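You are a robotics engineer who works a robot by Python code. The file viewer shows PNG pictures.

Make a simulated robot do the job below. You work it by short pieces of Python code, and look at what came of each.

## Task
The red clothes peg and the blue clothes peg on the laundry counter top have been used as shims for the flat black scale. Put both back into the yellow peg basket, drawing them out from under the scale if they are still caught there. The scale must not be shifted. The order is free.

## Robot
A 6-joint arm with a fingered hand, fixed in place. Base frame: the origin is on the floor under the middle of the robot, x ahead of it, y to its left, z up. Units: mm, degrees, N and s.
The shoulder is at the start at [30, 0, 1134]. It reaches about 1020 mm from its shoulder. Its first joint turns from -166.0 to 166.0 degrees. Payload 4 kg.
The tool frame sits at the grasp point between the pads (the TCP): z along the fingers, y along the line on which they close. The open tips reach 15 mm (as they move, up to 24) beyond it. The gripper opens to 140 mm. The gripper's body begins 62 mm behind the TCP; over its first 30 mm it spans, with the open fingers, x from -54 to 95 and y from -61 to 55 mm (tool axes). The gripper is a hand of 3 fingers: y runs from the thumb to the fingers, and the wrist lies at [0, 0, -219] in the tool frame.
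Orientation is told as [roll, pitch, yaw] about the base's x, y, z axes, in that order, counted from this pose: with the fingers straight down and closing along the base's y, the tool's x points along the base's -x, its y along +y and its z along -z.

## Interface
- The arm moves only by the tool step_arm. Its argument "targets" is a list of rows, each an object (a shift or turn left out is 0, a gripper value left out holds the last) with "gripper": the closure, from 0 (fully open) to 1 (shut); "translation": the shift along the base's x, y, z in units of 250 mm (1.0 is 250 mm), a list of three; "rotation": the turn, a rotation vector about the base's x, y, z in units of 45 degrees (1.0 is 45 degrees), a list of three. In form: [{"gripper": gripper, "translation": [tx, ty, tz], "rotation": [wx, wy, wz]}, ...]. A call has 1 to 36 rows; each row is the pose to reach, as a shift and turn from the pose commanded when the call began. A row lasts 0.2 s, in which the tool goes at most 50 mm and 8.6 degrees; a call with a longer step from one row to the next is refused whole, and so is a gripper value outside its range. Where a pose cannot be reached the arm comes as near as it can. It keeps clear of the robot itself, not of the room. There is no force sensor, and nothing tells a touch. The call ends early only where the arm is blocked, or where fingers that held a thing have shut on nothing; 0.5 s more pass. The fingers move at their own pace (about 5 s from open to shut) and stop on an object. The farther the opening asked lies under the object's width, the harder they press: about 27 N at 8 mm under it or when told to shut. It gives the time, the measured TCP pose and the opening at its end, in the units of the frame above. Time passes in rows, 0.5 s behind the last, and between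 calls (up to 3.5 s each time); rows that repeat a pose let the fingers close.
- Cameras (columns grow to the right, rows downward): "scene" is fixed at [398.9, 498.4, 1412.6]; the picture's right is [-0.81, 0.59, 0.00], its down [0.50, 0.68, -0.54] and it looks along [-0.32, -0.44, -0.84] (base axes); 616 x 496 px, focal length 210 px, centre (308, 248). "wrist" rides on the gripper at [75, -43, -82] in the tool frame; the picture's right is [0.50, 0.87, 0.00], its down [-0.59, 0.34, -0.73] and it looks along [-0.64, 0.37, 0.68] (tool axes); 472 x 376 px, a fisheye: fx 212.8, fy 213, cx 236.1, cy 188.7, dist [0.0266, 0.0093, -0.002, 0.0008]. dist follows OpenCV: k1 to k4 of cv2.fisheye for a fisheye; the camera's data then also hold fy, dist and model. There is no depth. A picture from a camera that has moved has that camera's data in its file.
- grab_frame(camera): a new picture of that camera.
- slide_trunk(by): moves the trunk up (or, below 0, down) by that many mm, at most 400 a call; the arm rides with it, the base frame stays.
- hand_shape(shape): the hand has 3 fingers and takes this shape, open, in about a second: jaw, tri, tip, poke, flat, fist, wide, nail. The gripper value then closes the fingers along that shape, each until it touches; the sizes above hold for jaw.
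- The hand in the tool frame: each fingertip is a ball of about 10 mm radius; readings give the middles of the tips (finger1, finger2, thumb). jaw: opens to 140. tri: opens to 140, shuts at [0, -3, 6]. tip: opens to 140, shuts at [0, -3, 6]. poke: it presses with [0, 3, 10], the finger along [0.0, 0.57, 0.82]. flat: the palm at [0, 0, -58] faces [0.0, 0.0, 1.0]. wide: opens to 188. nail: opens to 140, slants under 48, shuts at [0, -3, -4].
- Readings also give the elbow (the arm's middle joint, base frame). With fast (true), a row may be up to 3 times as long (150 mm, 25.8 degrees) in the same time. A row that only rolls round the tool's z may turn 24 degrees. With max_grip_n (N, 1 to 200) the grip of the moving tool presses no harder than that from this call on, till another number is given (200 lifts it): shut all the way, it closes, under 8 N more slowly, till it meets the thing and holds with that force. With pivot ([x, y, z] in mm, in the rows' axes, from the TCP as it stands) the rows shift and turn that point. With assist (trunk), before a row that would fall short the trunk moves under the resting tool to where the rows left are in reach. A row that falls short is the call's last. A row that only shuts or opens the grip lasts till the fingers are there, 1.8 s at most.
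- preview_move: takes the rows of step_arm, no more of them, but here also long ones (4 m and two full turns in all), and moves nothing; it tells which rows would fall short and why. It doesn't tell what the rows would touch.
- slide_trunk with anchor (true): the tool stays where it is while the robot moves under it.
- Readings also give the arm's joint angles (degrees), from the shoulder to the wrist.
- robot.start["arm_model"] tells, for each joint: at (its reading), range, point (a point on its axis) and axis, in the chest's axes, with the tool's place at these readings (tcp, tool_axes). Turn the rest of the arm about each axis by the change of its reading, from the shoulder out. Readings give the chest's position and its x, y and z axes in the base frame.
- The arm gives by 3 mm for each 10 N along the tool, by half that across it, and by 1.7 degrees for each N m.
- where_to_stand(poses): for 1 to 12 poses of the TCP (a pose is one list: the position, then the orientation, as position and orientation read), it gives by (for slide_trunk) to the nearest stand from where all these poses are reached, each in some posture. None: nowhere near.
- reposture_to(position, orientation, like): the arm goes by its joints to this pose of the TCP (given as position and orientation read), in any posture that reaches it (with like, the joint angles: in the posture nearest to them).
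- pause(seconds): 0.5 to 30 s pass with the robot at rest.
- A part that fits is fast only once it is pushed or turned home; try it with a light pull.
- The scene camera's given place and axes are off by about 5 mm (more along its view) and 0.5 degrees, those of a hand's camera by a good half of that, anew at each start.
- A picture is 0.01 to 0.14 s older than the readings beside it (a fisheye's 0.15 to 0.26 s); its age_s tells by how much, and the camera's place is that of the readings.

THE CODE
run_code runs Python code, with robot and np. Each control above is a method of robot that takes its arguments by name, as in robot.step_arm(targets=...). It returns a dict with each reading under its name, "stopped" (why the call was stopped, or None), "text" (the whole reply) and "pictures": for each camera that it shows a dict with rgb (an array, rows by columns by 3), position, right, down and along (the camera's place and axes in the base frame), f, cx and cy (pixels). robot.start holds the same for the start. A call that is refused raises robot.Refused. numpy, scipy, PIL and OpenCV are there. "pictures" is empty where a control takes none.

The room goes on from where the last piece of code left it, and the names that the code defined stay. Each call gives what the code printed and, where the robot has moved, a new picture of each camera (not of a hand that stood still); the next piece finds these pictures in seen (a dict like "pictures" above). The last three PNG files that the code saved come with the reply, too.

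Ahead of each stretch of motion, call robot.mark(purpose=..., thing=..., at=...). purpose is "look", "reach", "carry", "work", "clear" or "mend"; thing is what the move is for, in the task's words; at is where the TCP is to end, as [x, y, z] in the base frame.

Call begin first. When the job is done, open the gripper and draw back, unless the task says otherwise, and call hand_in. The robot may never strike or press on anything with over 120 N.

Request:
begin()

```text
The code runs in /workdir/runs/start0.
time: 0.0
position: [384.1, 249.9, 1188.7]
orientation: [0.0, 0.0, 0.1]
gripper_width: 140.4
shape: jaw
fingertips: [[70.0, 39.7, 5.8], [-70.2, 40.6, 6.5], [0.5, -79.8, 5.9]]
joint angles: [-35.2, 1.3, 0.0, 105.4, 0.0, 90.0, -54.8]
elbow: [36.3, 5.4, 1495.7]
trunk travel left (down, up): [-133.0, 457.0]
chest position: [-0.6, -0.6, 1132.7]
chest axes: [[1.0, -0.0004, -0.0001], [0.0004, 1.0, -0.0001], [0.0001, 0.0001, 1.0]]
at 0 s; pictures: scene, wrist
```

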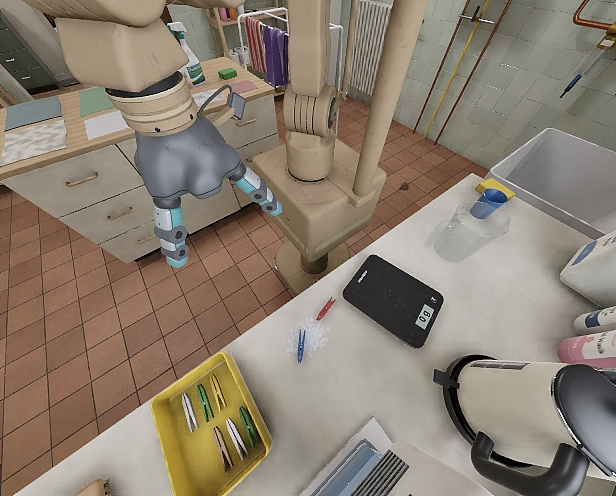

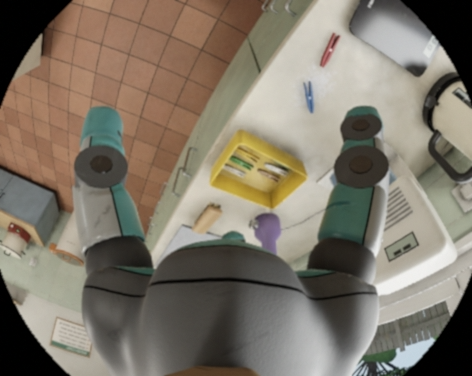

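```python
from PIL import Image
import cv2
s=robot.start
print({k:v for k,v in s.items() if k not in('pictures','text')})
for c,p in s['pictures'].items():
    print(c,{k:v for k,v in p.items() if k!='rgb'})
def crop(p,box,k,name):
    im=Image.fromarray(p['rgb']).crop(box)
    im=im.resize((im.width*k,im.height*k),Image.BICUBIC); im.save(name)
S0=s['pictures']['scene'];W0=s['pictures']['wrist']
crop(S0,(270,270,390,380),8,'a.png')
crop(W0,(280,10,400,130),8,'b.png')
crop(S0,(130,330,300,496),6,'c.png')
```

```text
{'stopped': None, 'time': 0.0, 'position': [384.1, 249.9, 1188.7], 'orientation': [0.0, 0.0, 0.1], 'gripper_width': 140.4, 'shape': 'jaw', 'fingertips': [[70.0, 39.7, 5.8], [-70.2, 40.6, 6.5], [0.5, -79.8, 5.9]], 'joint angles': [-35.2, 1.3, 0.0, 105.4, 0.0, 90.0, -54.8], 'elbow': [36.3, 5.4, 1495.7], 'trunk travel left (down, up)': [-133.0, 457.0], 'chest position': [-0.6, -0.6, 1132.7], 'chest axes': [[1.0, -0.0004, -0.0001], [0.0004, 1.0, -0.0001], [0.0001, 0.0001, 1.0]], 'arm_model': {'at': [-35.2, 1.32, 0.0, 105.42, -0.01, 90.0, -54.78], 'range': [[-164.0, 164.0], [-52.0, 84.0], [0.0, 0.0], [28.0, 167.0], [-164.0, 164.0], [-115.0, 115.0], [-172.0, 172.0]], 'point': [[29.9, -0.1, -165.4], [29.8, -0.1, 0.3], [31.9, 1.3, 109.4], [36.7, 4.7, 364.2], [301.4, 191.4, 274.9], [383.1, 249.0, 274.9], [383.1, 249.0, 209.9]], 'axis': [[0.0001, 0.0001, -1.0], [0.0, 0.0, 0.0], [0.0, 0.0, 0.0], [0.0, 0.0, 0.0], [0.8171, 0.5765, 0.0002], [-0.5765, 0.8171, -0.0001], [0.0002, 0.0001, -1.0]], 'slides': [False, False, False, False, False, False, False], 'tcp': [383.1, 249.1, 55.9], 'tool_axes': [[-1.0, 0.0004, -0.0002], [0.0004, 1.0, 0.0001], [0.0002, 0.0001, -1.0]]}}
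scene {'position': array([ 398.9,  498.4, 1412.6]), 'right': array([-0.8072,  0.5902,  0.    ]), 'down': array([ 0.4953,  0.6774, -0.5438]), 'along': array([-0.321 , -0.439 , -0.8392]), 'f': 210.0, 'cx': 308.0, 'cy': 248.0, 'age_s': 0.109}
wrist {'position': array([ 309.6,  205.5, 1271.2]), 'right': array([-4.988e-01,  8.667e-01, -6.000e-04]), 'down': array([0.5878, 0.3388, 0.7347]), 'along': array([ 0.637 ,  0.3662, -0.6784]), 'f': 212.8, 'cx': 236.1, 'cy': 188.7, 'fy': 213.0, 'dist': array([ 0.0266,  0.0093, -0.002 ,  0.0008]), 'model': 'fisheye', 'age_s': 0.219}
at 0 s; pictures: a.png, b.png, c.png
```

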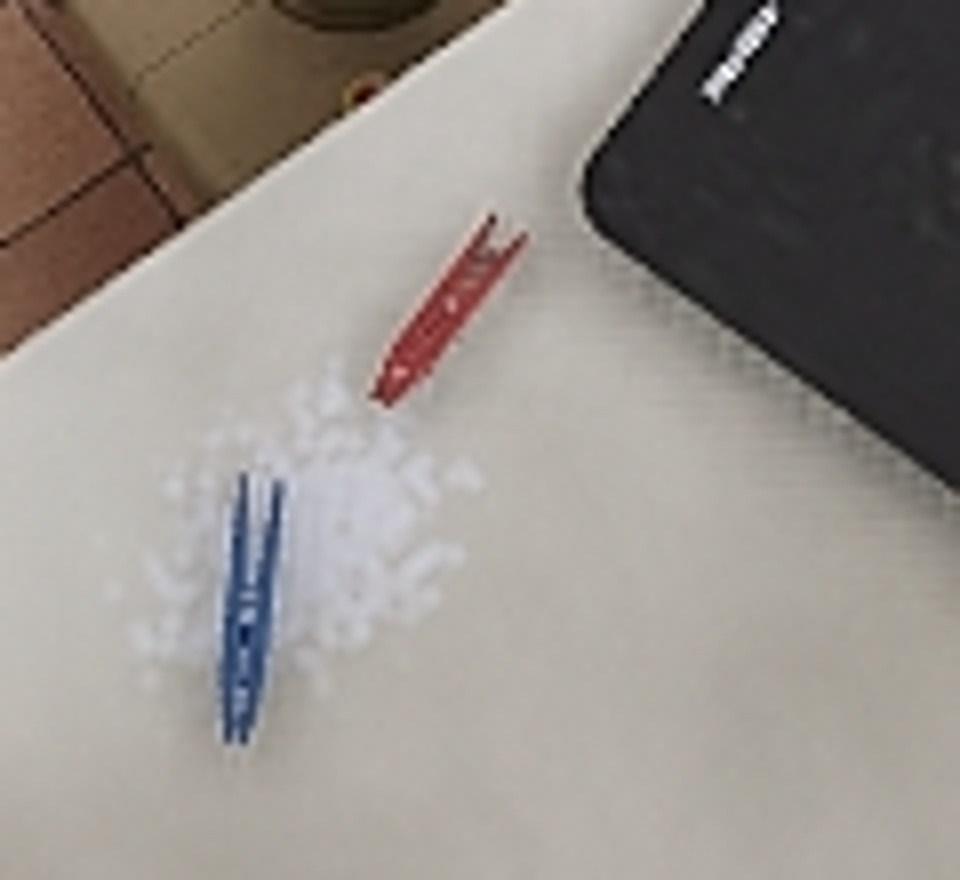

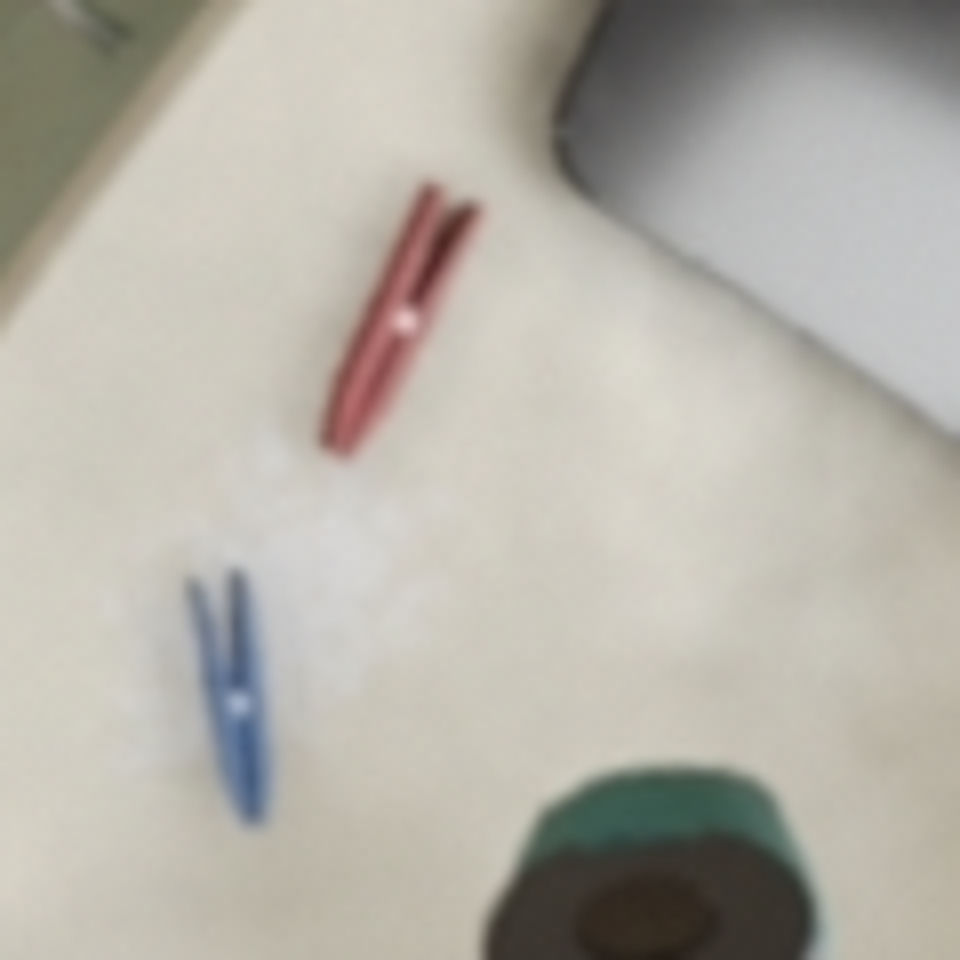

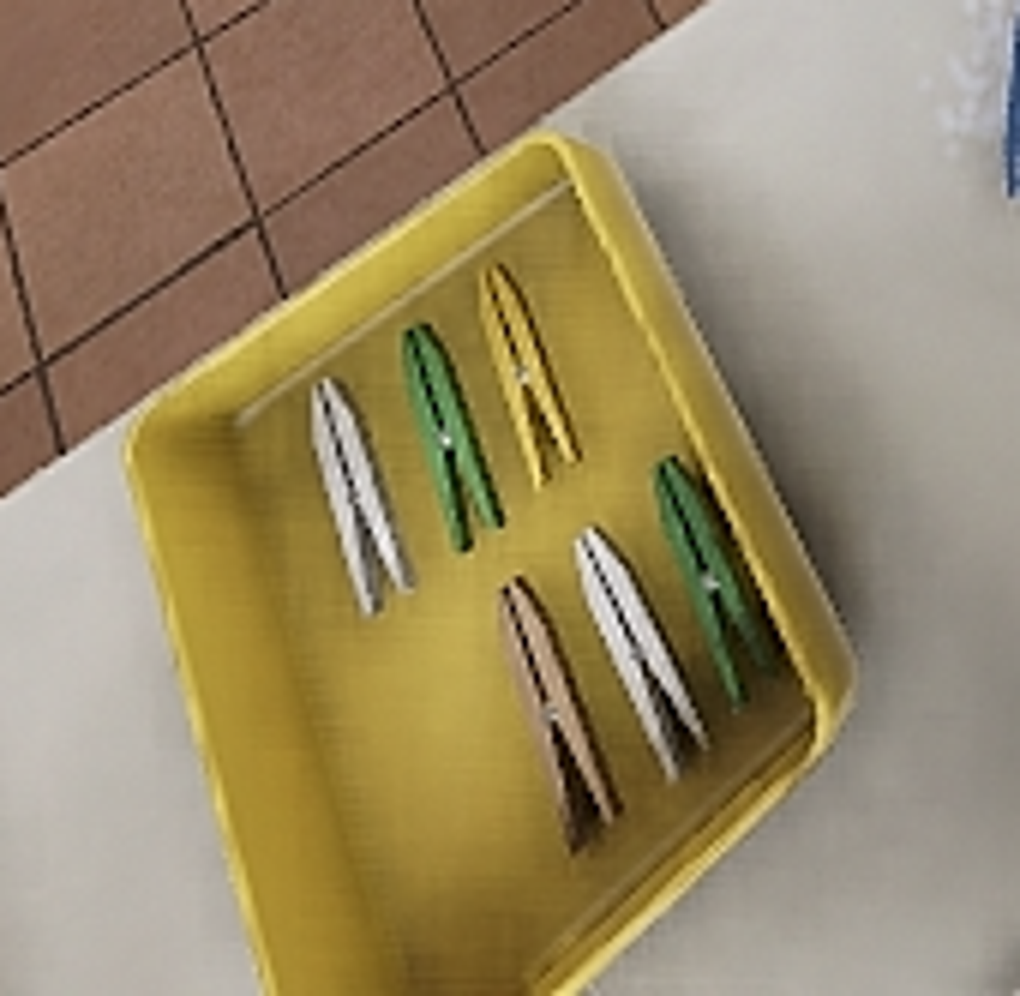

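```python
def ray(p,u,v):
    if p.get('model')=='fisheye':
        K=np.array([[p['f'],0,p['cx']],[0,p['fy'],p['cy']],[0,0,1]])
        xd=(u-p['cx'])/p['f'];yd=(v-p['cy'])/p['fy'];td=np.hypot(xd,yd);k=p['dist']
        t=td
        for i in range(20):
            t=td/(1+k[0]*t**2+k[1]*t**4+k[2]*t**6+k[3]*t**8)
        d=np.array([xd/td*np.sin(t),yd/td*np.sin(t),np.cos(t)])
    else:
        d=np.array([(u-p['cx'])/p['f'],(v-p['cy'])/p['f'],1])
    d=d[0]*p['right']+d[1]*p['down']+d[2]*p['along']
    return np.array(p['position'],float),d/np.linalg.norm(d)
def proj(p,X):
    d=np.array(X,float)-p['position'];x,y,z=d@p['right'],d@p['down'],d@p['along']
    if p.get('model')=='fisheye':
        r=np.hypot(x,y);t=np.arctan2(r,z);k=p['dist'];td=t*(1+k[0]*t**2+k[1]*t**4+k[2]*t**6+k[3]*t**8)
        return np.array([p['cx']+p['f']*td*x/r,p['cy']+p['fy']*td*y/r])
    return np.array([p['cx']+p['f']*x/z,p['cy']+p['f']*y/z])
def tri(*rs):
    A=np.zeros((3,3));b=np.zeros(3)
    for o,d in rs:
        M=np.eye(3)-np.outer(d,d);A+=M;b+=M@o
    X=np.linalg.solve(A,b)
    return X,[round(float(np.linalg.norm(np.cross(X-o,d))),1) for o,d in rs]
def onz(p,u,v,z):
    o,d=ray(p,u,v);return o+d*(z-o[2])/d[2]
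np.set_printoptions(precision=1,suppress=True)
sa=lambda x,y:(270+x/8-.5,270+y/8-.5)
wb=lambda x,y:(280+x/8-.5,10+y/8-.5)
for n,a,b in [('rtip',(381,400),(335,447)),('rspring',(452,303),(405,320)),('rt1',(494,215),(430,186)),('rt2',(526,235),(478,207)),
  ('btip',(236,742),(254,822)),('bspr',(247,612),(239,703)),('bt1',(245,474),(192,580)),('bt2',(281,482),(237,570)),('scale corner',(582,190),(558,140))]:
    print(n,*tri(ray(S0,*sa(*a)),ray(W0,*wb(*b))))
crop(W0,(190,110,330,230),7,'b.png')
crop(S0,(0,0,616,496),2,'a.png')
crop(W0,(0,0,472,376),3,'c.png')
```

```text
rtip [303.4 398.  858.2] [6.1, 6.1]
rspring [267.4 388.4 864.7] [6.6, 6.6]
rt1 [237.4 373.2 862.9] [7.3, 7.3]
rt2 [233.6 385.2 864. ] [7.3, 7.3]
btip [396.5 449.6 858.9] [6.2, 6.2]
bspr [373.1 423.3 856.8] [5.3, 5.3]
bt1 [352.3 390.4 859.1] [6.6, 6.6]
bt2 [343.9 398.9 857.2] [6.2, 6.2]
scale corner [210.1 386.3 871.7] [6.6, 6.6]
at 0 s; pictures: b.png, a.png, c.png
```

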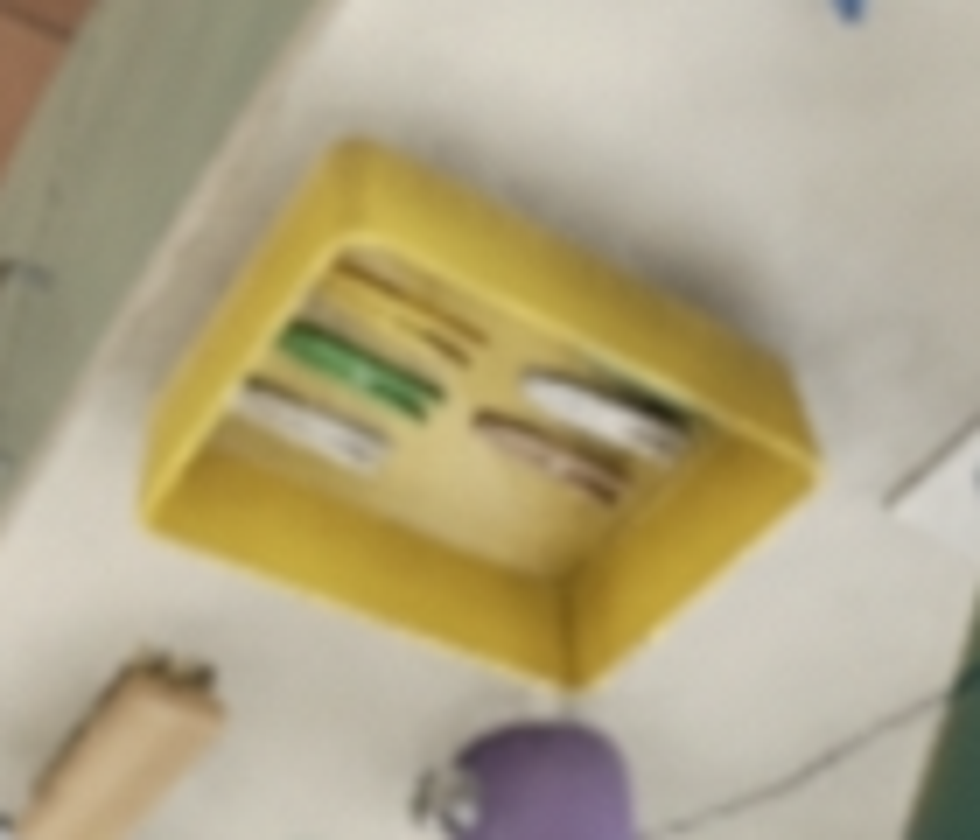

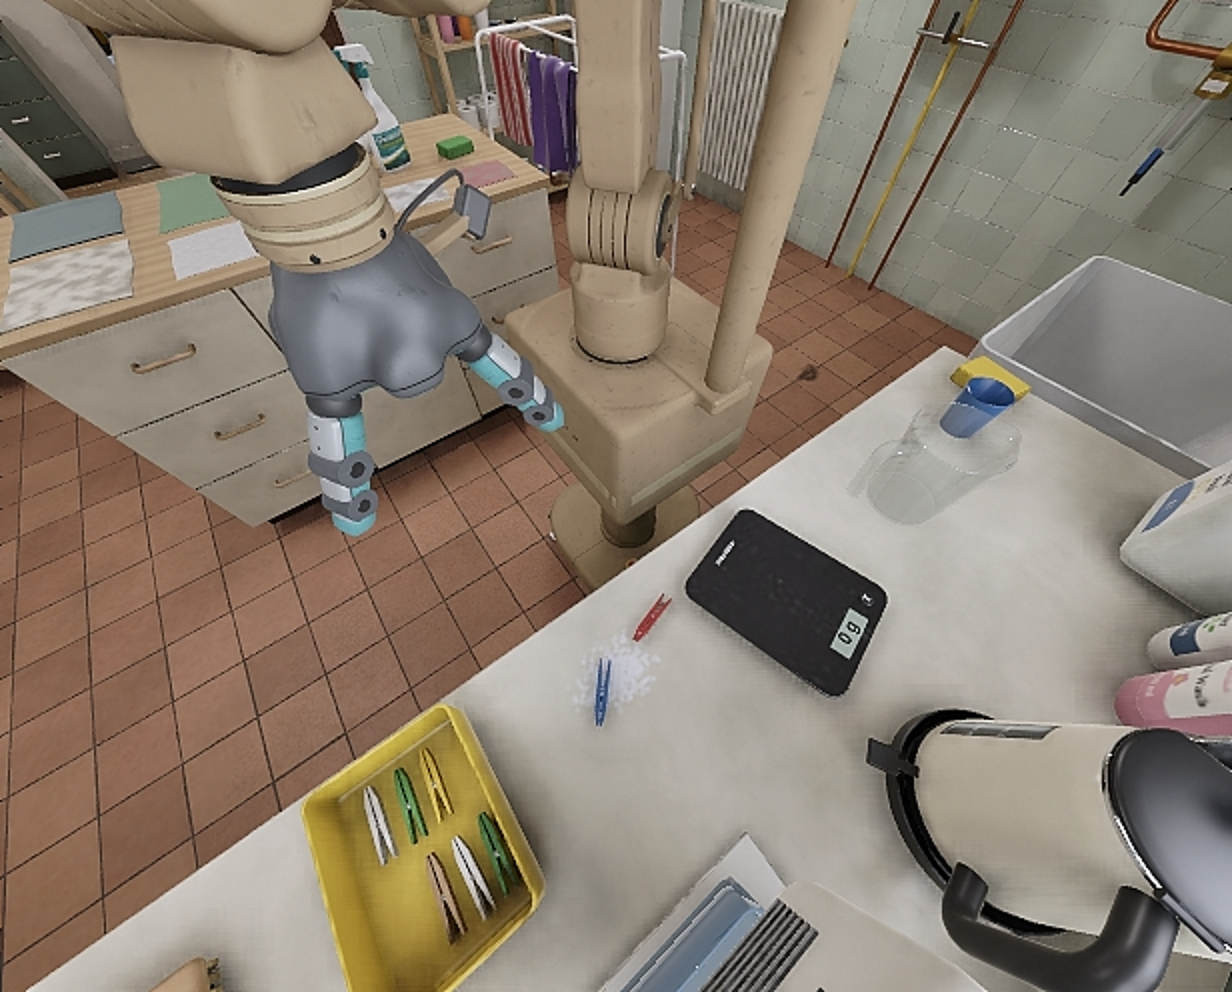

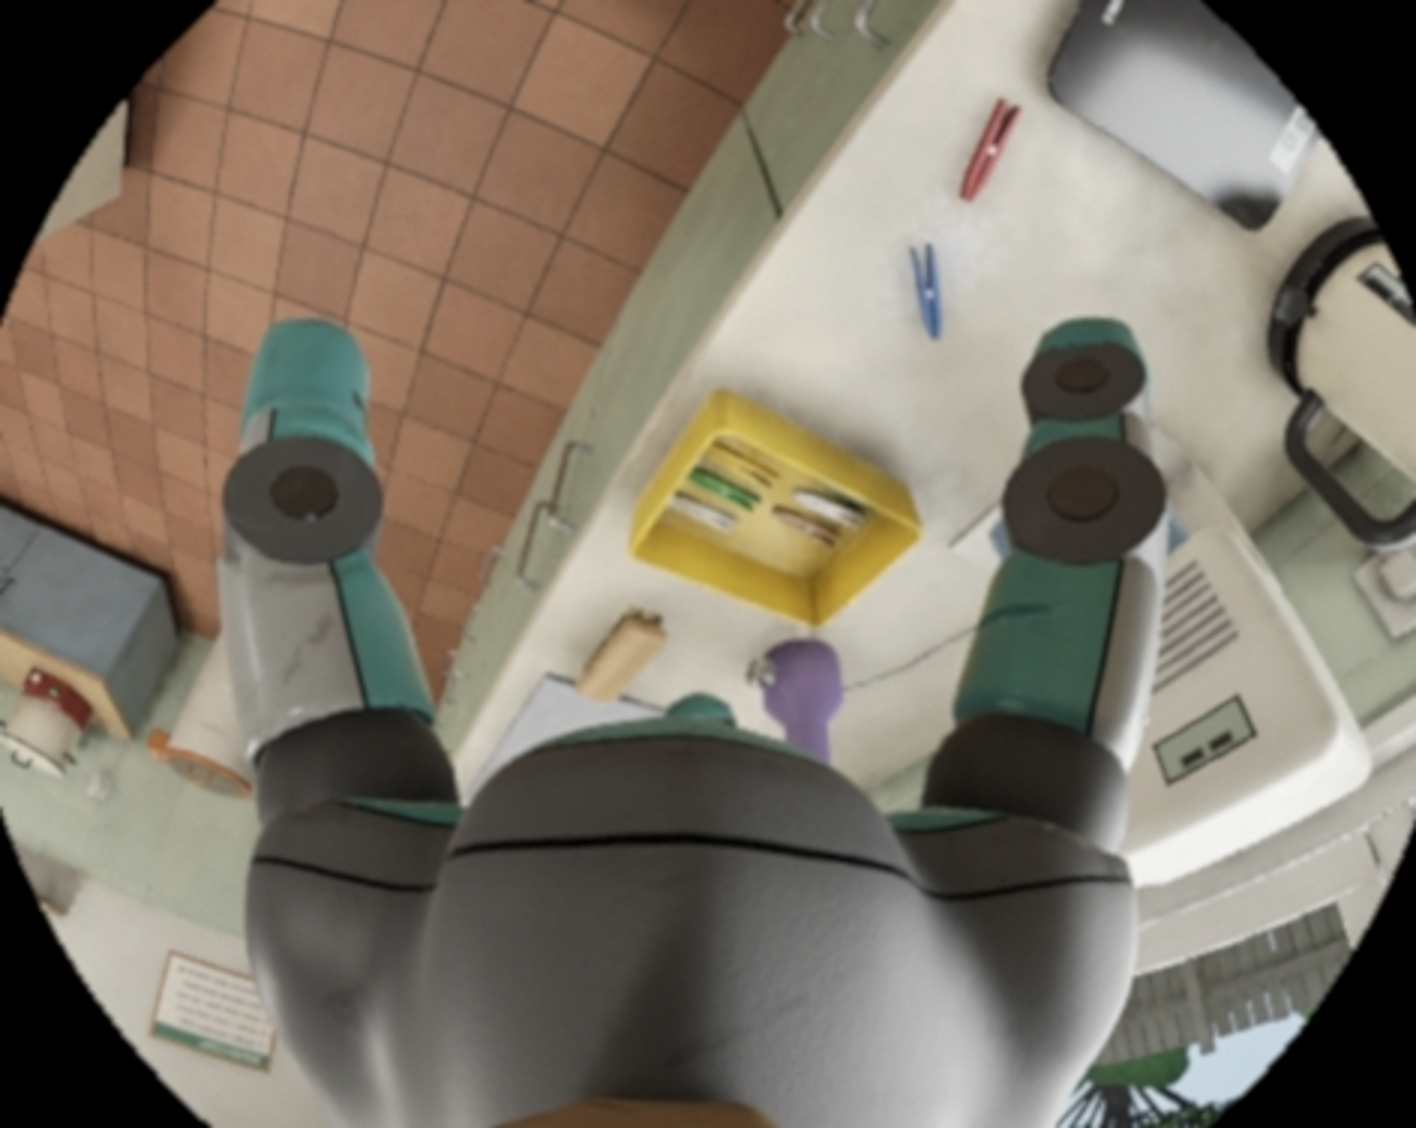

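```python
sc=lambda x,y:(130+x/6-.5,330+y/6-.5)
wc=lambda x,y:(190+x/7-.5,110+y/7-.5)
for n,a,b in [('rimA',(553,137),(352,240)),('rimB',(128,440),(145,520)),('rimD',(826,740),(820,470)),('green spr',(447,440),(362,376)),('pink spr',(552,713),(560,465)),('pink tip',(512,578),(472,418)),('white tip',(586,528),(522,382)),('green tip',(416,324),(280,338))]:
    print(n,*tri(ray(S0,*sc(*a)),ray(W0,*wc(*b))))
s2=lambda x,y:(x/2-.5,y/2-.5)
w3=lambda x,y:(x/3-.5,y/3-.5)
for n,a,b in [('paper',(747,833),(950,547)),('scale c2',(838,696),(1255,228)),('kettle sw',(880,753),(1292,305))]:
    print(n,*tri(ray(S0,*s2(*a)),ray(W0,*w3(*b))))
from scipy.spatial.transform import Rotation as Rot
R0=np.diag([-1.,1,-1])
def Rof(o): return Rot.from_euler('xyz',o,degrees=True).as_matrix()@R0
for t in s['fingertips']:
    X=np.array(s['position'])+Rof(s['orientation'])@np.array(t)
    print(X,(proj(S0,X)+.5)*2,(proj(W0,X)+.5)*3)
print(robot.where_to_stand(poses=[[373,423,860,0,0,48],[270,388,860,0,0,15],[560,480,900,0,0,80]]))
```

```text
rimA [519.6 339.9 912.7] [5.5, 5.5]
rimB [668.  339.9 903.3] [3.0, 3.0]
rimD [523.5 535.8 902.7] [6.2, 6.2]
green spr [601.2 392.5 860.4] [5.0, 5.0]
pink spr [600.9 481.4 860.1] [5.4, 5.4]
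pink tip [600.1 441.  856.1] [6.1, 6.1]
white tip [572.6 444.  861.3] [6.1, 6.1]
green tip [594.  354.9 869.9] [4.7, 4.7]
paper [ 408.2  523.  1028.5] [84.6, 84.6]
scale c2 [156.8 591.7 869.7] [9.9, 9.9]
kettle sw [176.6 647.4 898.9] [7.2, 7.2]
[ 314.   289.5 1182.9] [543.2 418. ] [1117.3  372.3]
[ 454.2  290.6 1182.2] [353.7 515.8] [715.5 732.7]
[ 383.7  170.1 1182.8] [394.  368.1] [318.1 374.1]
{'stopped': None, 'text': 'by: 0.0', 'by': 0.0, 'pictures': {}}
at 0 s; pictures: scene, wrist
```

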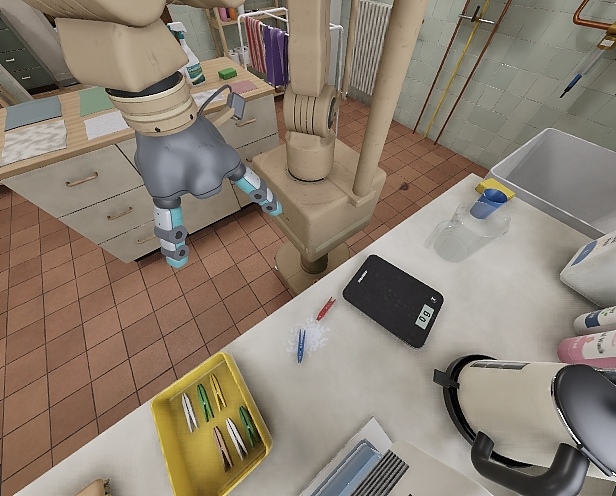

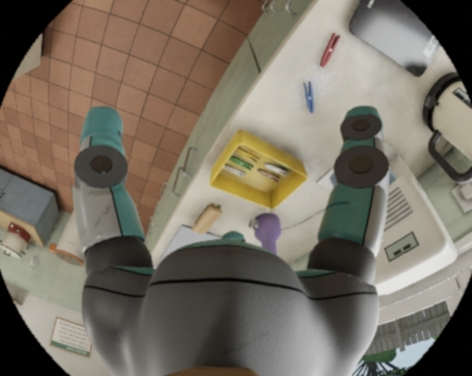

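```python
from scipy.interpolate import CubicSpline, PchipInterpolator
cmd={'p':np.array(s['position'],float),'yaw':0.05,'g':0.0}
def show(r): print({k:v for k,v in r.items() if k in('stopped','time','position','orientation','gripper_width','fingertips','shape','joint angles')})
def mkrows(P,Y,G):
    return [{'gripper':float(np.clip(g,0,1)),'translation':[float(x) for x in (np.array(p)-cmd['p'])/250],'rotation':[0,0,float((y-cmd['yaw'])/45)]} for p,y,g in zip(P,Y,G)]
def run(P,Y,G,**kw):
    r=robot.step_arm(targets=mkrows(P,Y,G),**kw)
    cmd.update(p=np.array(P[-1],float),yaw=float(Y[-1]),g=float(G[-1]));show(r);return r
def line(p,yaw,g,n,ease=True):
    t=np.arange(1,n+1)/n;e=(1-np.cos(np.pi*t))/2 if ease else t
    return [cmd['p']+(np.array(p)-cmd['p'])*a for a in e],[cmd['yaw']+(yaw-cmd['yaw'])*a for a in e],[cmd['g']+(g-cmd['g'])*a for a in t]
P,Y,G=line([373,423,935],48.6,0.72,18)
print(robot.preview_move(targets=mkrows(P,Y,G))['text'])
robot.mark(purpose='reach',thing='blue clothes peg',at=[373,423,856])
r=robot.hand_shape(shape='nail');show(r)
r1=run(P,Y,G)
```

```text
every row is in reach
fingertips at the last pose, as now bent (base frame): [[296.0, 396.0, 929.0], [389.0, 501.0, 929.0], [432.0, 369.0, 929.0]]
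{'stopped': None, 'time': 0.9, 'position': [384.0, 250.1, 1188.7], 'orientation': [0.0, 0.0, 0.1], 'gripper_width': 140.4, 'shape': 'nail', 'fingertips': [[70.0, 39.7, 5.8], [-70.2, 40.6, 6.5], [0.5, -79.8, 5.9]], 'joint angles': [-35.2, 1.3, 0.0, 105.4, 0.0, 90.0, -54.8]}
{'stopped': None, 'time': 5.0, 'position': [373.2, 422.2, 934.0], 'orientation': [0.1, -0.2, 48.3], 'gripper_width': 41.7, 'shape': 'nail', 'fingertips': [[26.8, 16.2, -3.6], [-27.1, 15.8, -4.0], [-0.5, -31.1, -5.4]], 'joint angles': [-50.9, 39.3, 0.0, 140.9, 0.1, 89.8, -87.4]}
at 5 s; pictures: scene, wrist
```

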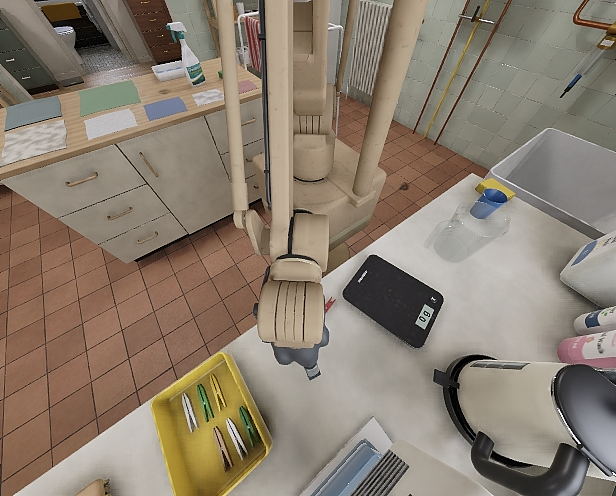

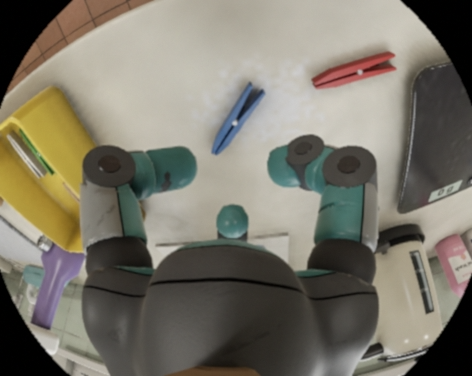

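```python
W1=seen['wrist'];S1=seen['scene']
print({k:v for k,v in W1.items() if k!='rgb'})
crop(W1,(190,70,290,170),9,'a.png')
crop(W1,(305,30,425,110),8,'b.png')
crop(W1,(0,0,472,376),3,'c.png')
```

```text
{'position': array([ 355.3,  337.8, 1017.7]), 'right': array([-1. ,  0.2,  0. ]), 'down': array([0.1, 0.7, 0.7]), 'along': array([ 0.1,  0.7, -0.7]), 'f': 212.8, 'cx': 236.1, 'cy': 188.7, 'fy': 213.0, 'dist': array([ 0.,  0., -0.,  0.]), 'model': 'fisheye', 'age_s': 0.199}
at 5 s; pictures: a.png, b.png, c.png
```

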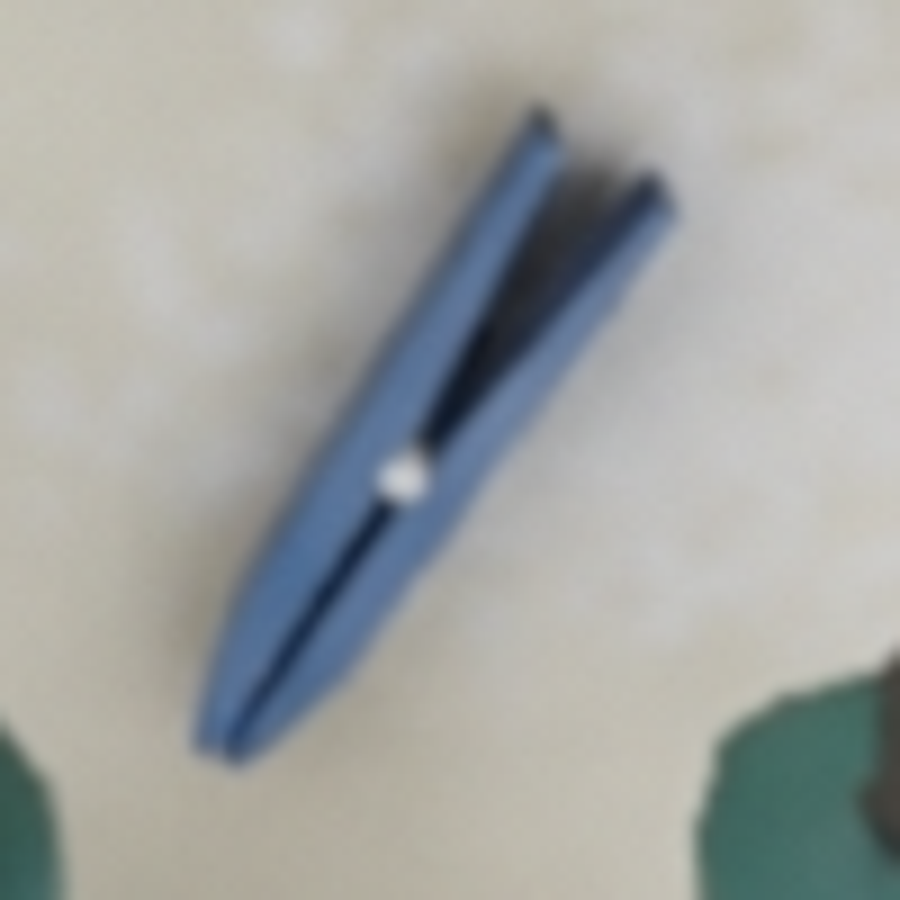

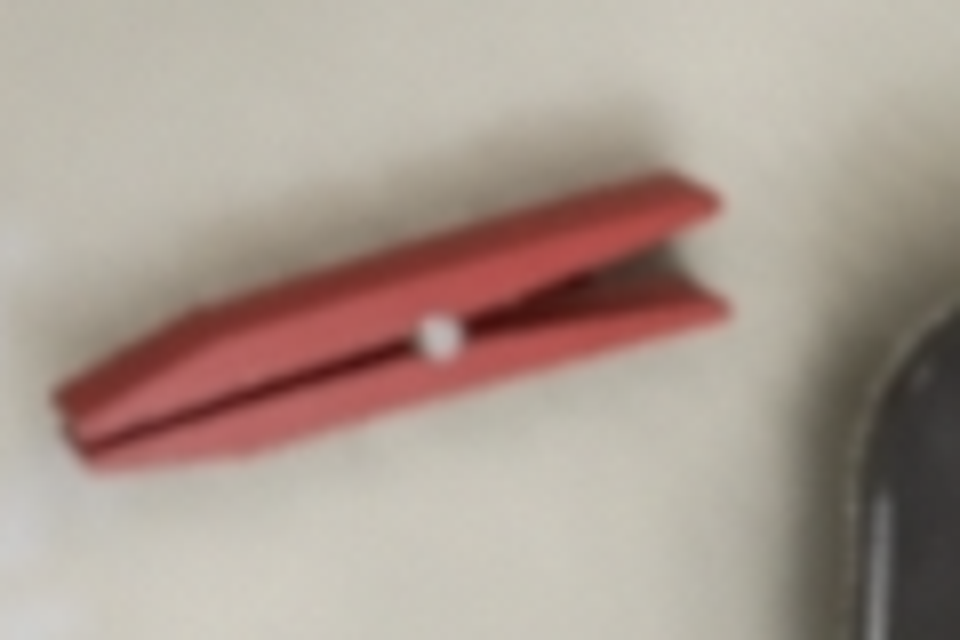

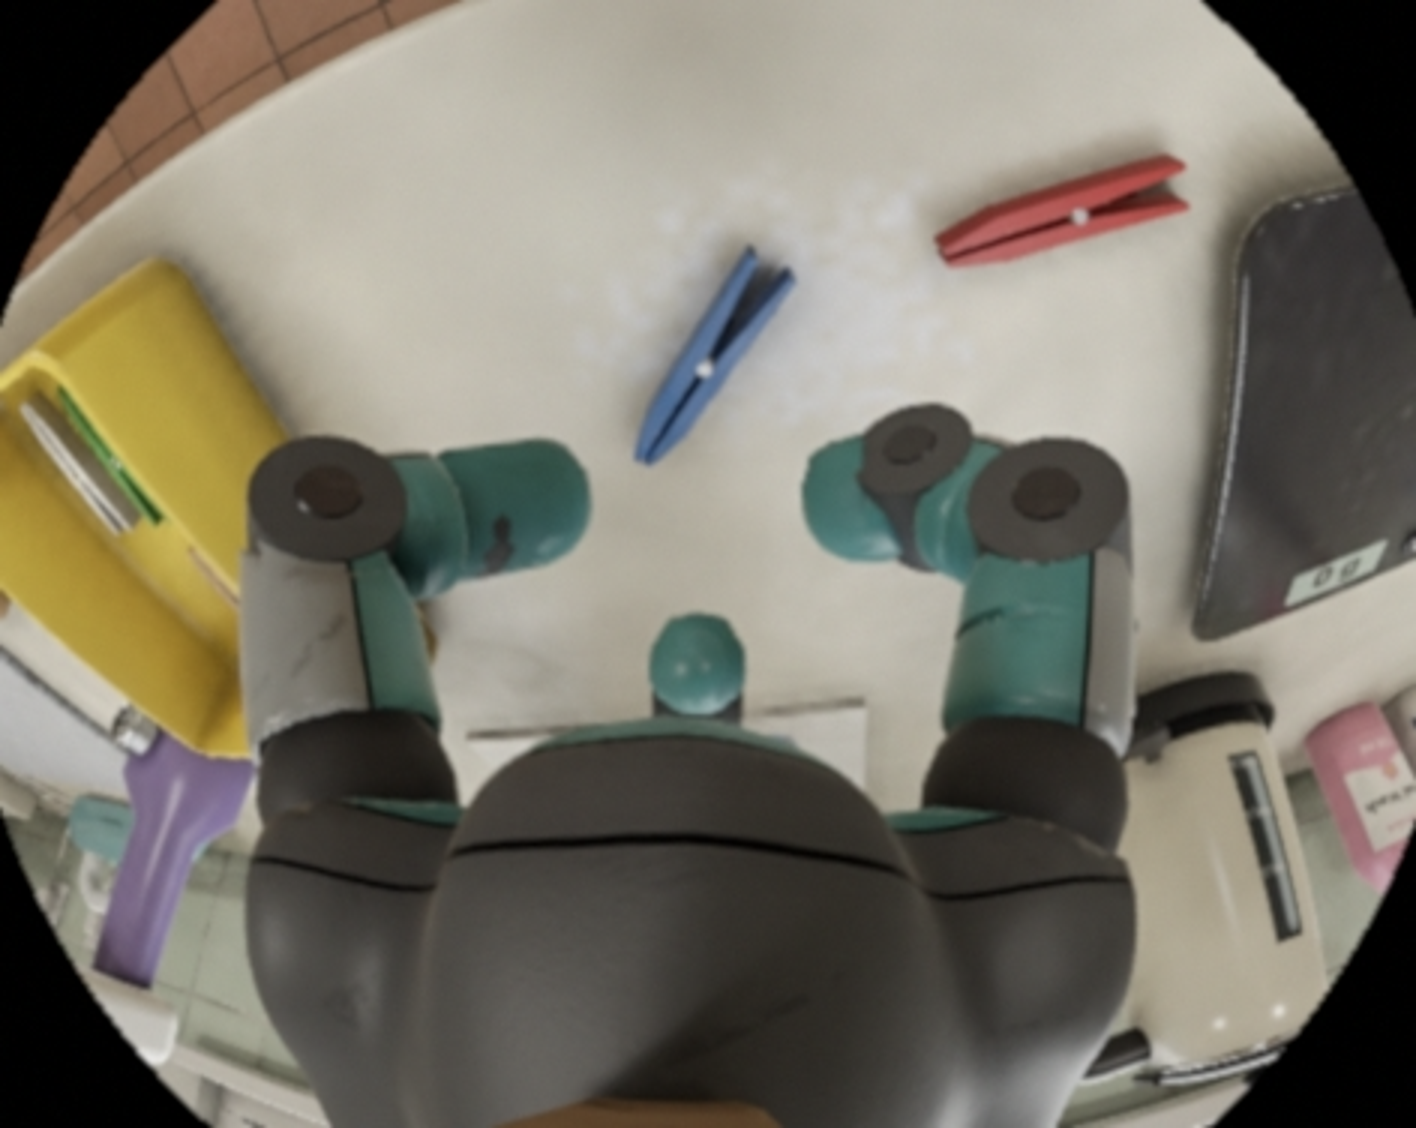

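```python
W1b=robot.grab_frame(camera='wrist')['pictures']['wrist']
print(W1b['position'],W1['position'])
A1=lambda x,y:(190+x/9-.5,70+y/9-.5)
B1=lambda x,y:(305+x/8-.5,30+y/8-.5)
obs=[('rtip',sa(381,400),wb(337,452),B1(85,450)),('rspr',sa(452,303),wb(405,320),B1(439,337)),('rt1',sa(494,215),wb(432,188),B1(720,205)),('rt2',sa(526,235),wb(480,209),B1(730,312)),
  ('btip',sa(236,742),wb(254,822),A1(222,757)),('bspr',sa(247,612),wb(239,703),A1(403,478)),('bt1',sa(245,474),wb(194,584),A1(553,143)),('bt2',sa(281,482),wb(240,575),A1(672,207))]
for n,a,b,c in obs:
    print(n,*tri(ray(W0,*b),ray(W1,*c)),'|',*tri(ray(S0,*a),ray(W1,*c)),'|',onz(W1,*c,860))
crop(W1b,(190,70,290,170),9,'a.png')
for t in r1['fingertips']:
    X=np.array(r1['position'])+Rof(r1['orientation'])@np.array(t)
    print(X,(proj(W1,X)+.5)*3)
```

```text
[ 355.3  337.8 1017.7] [ 355.3  337.8 1017.7]
rtip [309.4 396.2 867.9] [3.2, 3.2] | [302.5 401.3 862.5] [4.2, 4.2] | [306.  402.9 860. ]
rspr [273.5 387.7 867.7] [2.6, 2.6] | [264.  391.3 860.7] [4.5, 4.5] | [268.1 393.1 860. ]
rt1 [244.6 372.8 869.1] [3.6, 3.6] | [232.3 376.6 860.3] [3.9, 3.9] | [235.8 378.8 860. ]
rt2 [241.  384.4 869. ] [2.8, 2.8] | [228.2 388.3 859.7] [4.2, 4.2] | [232.6 390.3 860. ]
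btip [391.8 425.9 897.1] [2.2, 2.2] | [394.6 450.9 866.3] [4.1, 4.1] | [400.3 454.1 860. ]
bspr [361.7 368.4 960.8] [1.1, 1.1] | [371.5 425.  862.6] [3.2, 3.2] | [375.  425.6 860. ]
bt1 [357.7 394.  855.7] [3.5, 3.5] | [351.3 393.5 868.3] [4.5, 4.5] | [355.8 395.7 860. ]
bt2 [348.2 395.9 869.8] [3.2, 3.2] | [342.9 401.8 864.9] [4.1, 4.1] | [346.7 403.3 860. ]
[343.3 413.  937.5] [867.9 503.6]
[379.4 452.9 938.1] [708.6 662.4]
[396.7 401.9 939.3] [546.3 511. ]
at 5 s; pictures: a.png
```

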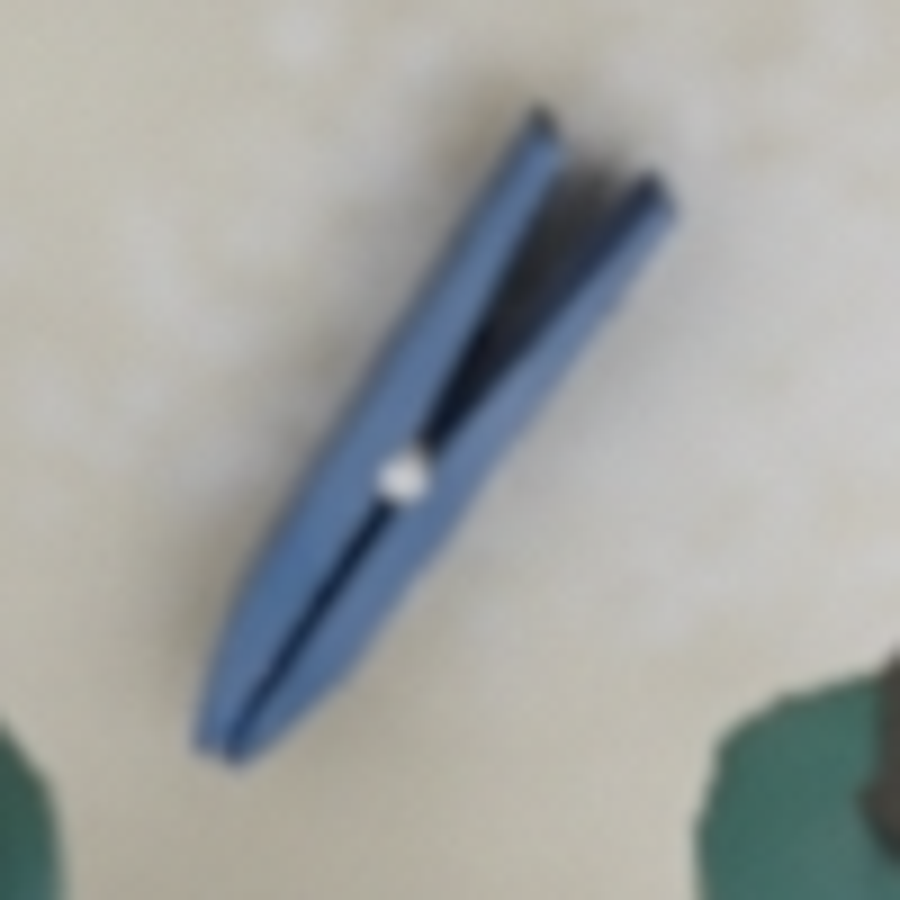

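```python
from scipy.optimize import least_squares
def adj(p,e,e2=None):
    q=dict(p);M=np.array([p['right'],p['down'],p['along']]).T
    if e2 is not None: e=e+e2
    q['position']=p['position']+M@e[:3];M=M@Rot.from_rotvec(np.radians(e[3:])).as_matrix()
    q['right'],q['down'],q['along']=M.T;return q
cams={'S0':S0,'W0':W0,'W1':W1}
O=[]
for n,a,b,c in obs: O+=[(n,'S0',a,.6),(n,'W0',b,.6),(n,'W1',c,.6)]
O+=[('rimA','S0',sc(553,137),1),('rimA','W0',wc(352,240),1),('rimA','W1',w3(38,358),2),
    ('gspr','S0',sc(447,440),.5),('gspr','W0',wc(362,376),.5),('gspr','W1',w3(117,463),.7),
    ('pspr','S0',sc(552,713),.5),('pspr','W0',wc(560,465),.5),
    ('disp','S0',s2(849,634),.7),('disp','W0',w3(1293,141),1),('disp','W1',w3(1336,572),1)]
def tipsW(r): return [np.array(r['position'])+Rof(r['orientation'])@np.array(t) for t in r['fingertips']]
T0=tipsW(s);T1=tipsW(r1)
K=[(T1[1],'W1',w3(698,663),1),(T1[0],'W1',w3(858,500),2),(T1[2],'W1',w3(535,502),2),(T0[0],'S0',s2(549,416),1.5),(T0[1],'S0',s2(354,517),1.5)]
def BA():
    names=sorted({o[0] for o in O});ws=[c for c in cams if c[0]=='W']
    X0=[tri(*[ray(cams[c],*uv) for n,c,uv,sg in O if n==m])[0] for m in names]
    def unpack(x):
        C={c:(adj(p,x[:6]) if c[0]=='S' else adj(p,x[6:12],x[12+6*ws.index(c):18+6*ws.index(c)])) for c,p in cams.items()}
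        return C,dict(zip(names,x[12+6*len(ws):].reshape(-1,3)))
    def f(x):
        C,X=unpack(x)
        r=[x[:6]/[4,4,7,.4,.4,.4],x[6:12]/[2.2,2.2,4,.25,.25,.25],(x[12:12+6*len(ws)].reshape(-1,6)/[.5,.5,.5,.1,.1,.1]).ravel()]
        r+=[(proj(C[c],X[n])-uv)/sg for n,c,uv,sg in O]+[(proj(C[c],P_)-uv)/sg for P_,c,uv,sg in K]
        return np.concatenate(r)
    sol=least_squares(f,np.concatenate([np.zeros(12+6*len(ws)),np.ravel(X0)]),loss='soft_l1')
    C,X=unpack(sol.x);sd=np.sqrt(np.diag(np.linalg.inv(sol.jac.T@sol.jac)))[12+6*len(ws):].reshape(-1,3)
    print('cost',sol.cost,sol.x[:6],sol.x[6:12])
    for n,d in zip(names,sd): print(n,X[n],d)
    return sol.x,C,X
x,C,X=BA()
for c in 'rb':
    d=X[c+'tip']-(X[c+'t1']+X[c+'t2'])/2;print(c,np.degrees(np.arctan2(d[1],d[0])),np.linalg.norm(d))
# peg height from the red tail's upright edge
top=X['rt1'];o,d=ray(C['W1'],*B1(668,173))
for h in (8,9,10,11): print(h,onz(C['W1'],*B1(668,173),top[2]-h),top)
```

```text
cost 11.867170956083203 [-3.  -0.2  5.6 -0.3 -0.2  0.2] [ 1.   0.4 -2.8  0.1  0.6  0.2]
bspr [371.8 423.7 862.8] [0.8 2.  3. ]
bt1 [352.7 391.8 868. ] [0.8 1.8 3.6]
bt2 [343.9 399.9 866.3] [0.8 1.8 3.2]
btip [395.5 449.2 866.7] [0.9 2.1 2.6]
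disp [ 91.3 551.1 880.3] [3.  2.7 3.2]
gspr [597.4 393.3 867.3] [2.3 2.3 3.1]
pspr [595.7 480.4 869.9] [2.4 2.8 4.2]
rimA [517.5 340.5 917.5] [2.4 2.1 3.1]
rspr [268.3 389.  868.8] [1.4 1.6 2.7]
rt1 [238.9 374.3 871. ] [1.6 1.5 2.5]
rt2 [235.2 385.6 870.3] [1.5 1.5 2.4]
rtip [304.4 399.  867.1] [1.1 1.7 3.1]
r 15.782432438210884 70.06755696552224
b 48.49417585749685 71.26574035949255
8 [239.7 373.4 863. ] [238.9 374.3 871. ]
9 [238.9 373.7 862. ] [238.9 374.3 871. ]
10 [238.2 373.9 861. ] [238.9 374.3 871. ]
11 [237.5 374.2 860. ] [238.9 374.3 871. ]
at 5 s; pictures: none, as the robot has not moved
```

```python
robot.mark(purpose='reach',thing='blue clothes peg',at=[367,427.5,863])
r2=run(*line([367,427.6,873],48.6,0.72,7))
```

```text
{'stopped': None, 'time': 6.7, 'position': [365.1, 426.5, 873.8], 'orientation': [0.1, -0.2, 48.2], 'gripper_width': 38.2, 'shape': 'nail', 'fingertips': [[25.2, 15.4, -4.9], [-25.3, 15.3, -4.8], [0.2, -29.3, -3.9]], 'joint angles': [-51.8, 47.6, 0.0, 148.9, 0.1, 89.8, -86.5]}
at 7 s; pictures: scene, wrist
```

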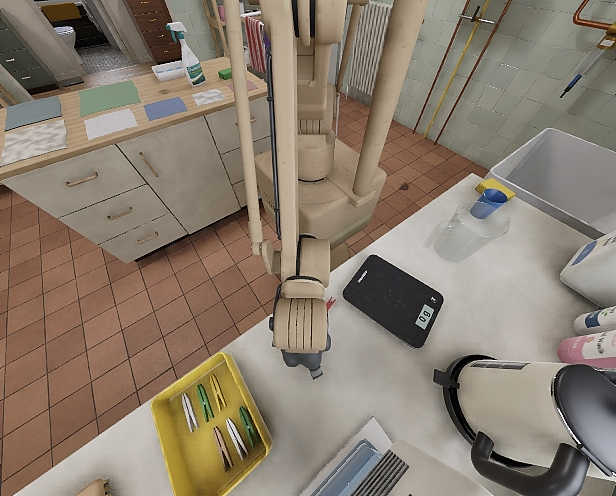

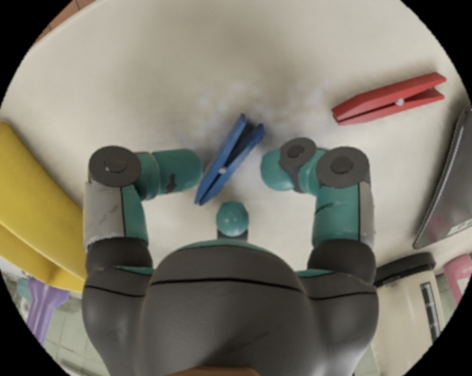

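```python
g=robot.grab_frame(camera='wrist');W2=g['pictures']['wrist'];print(g['text'],W2['position'],seen['wrist']['position'])
crop(W2,(180,105,280,215),9,'a.png')
crop(W2,(325,60,455,140),8,'b.png')
crop(W2,(0,0,472,376),3,'c.png')
```

```text
taken [348.6 343.1 953.4] [348.6 343.1 953.4]
at 7 s; pictures: a.png, b.png, c.png
```

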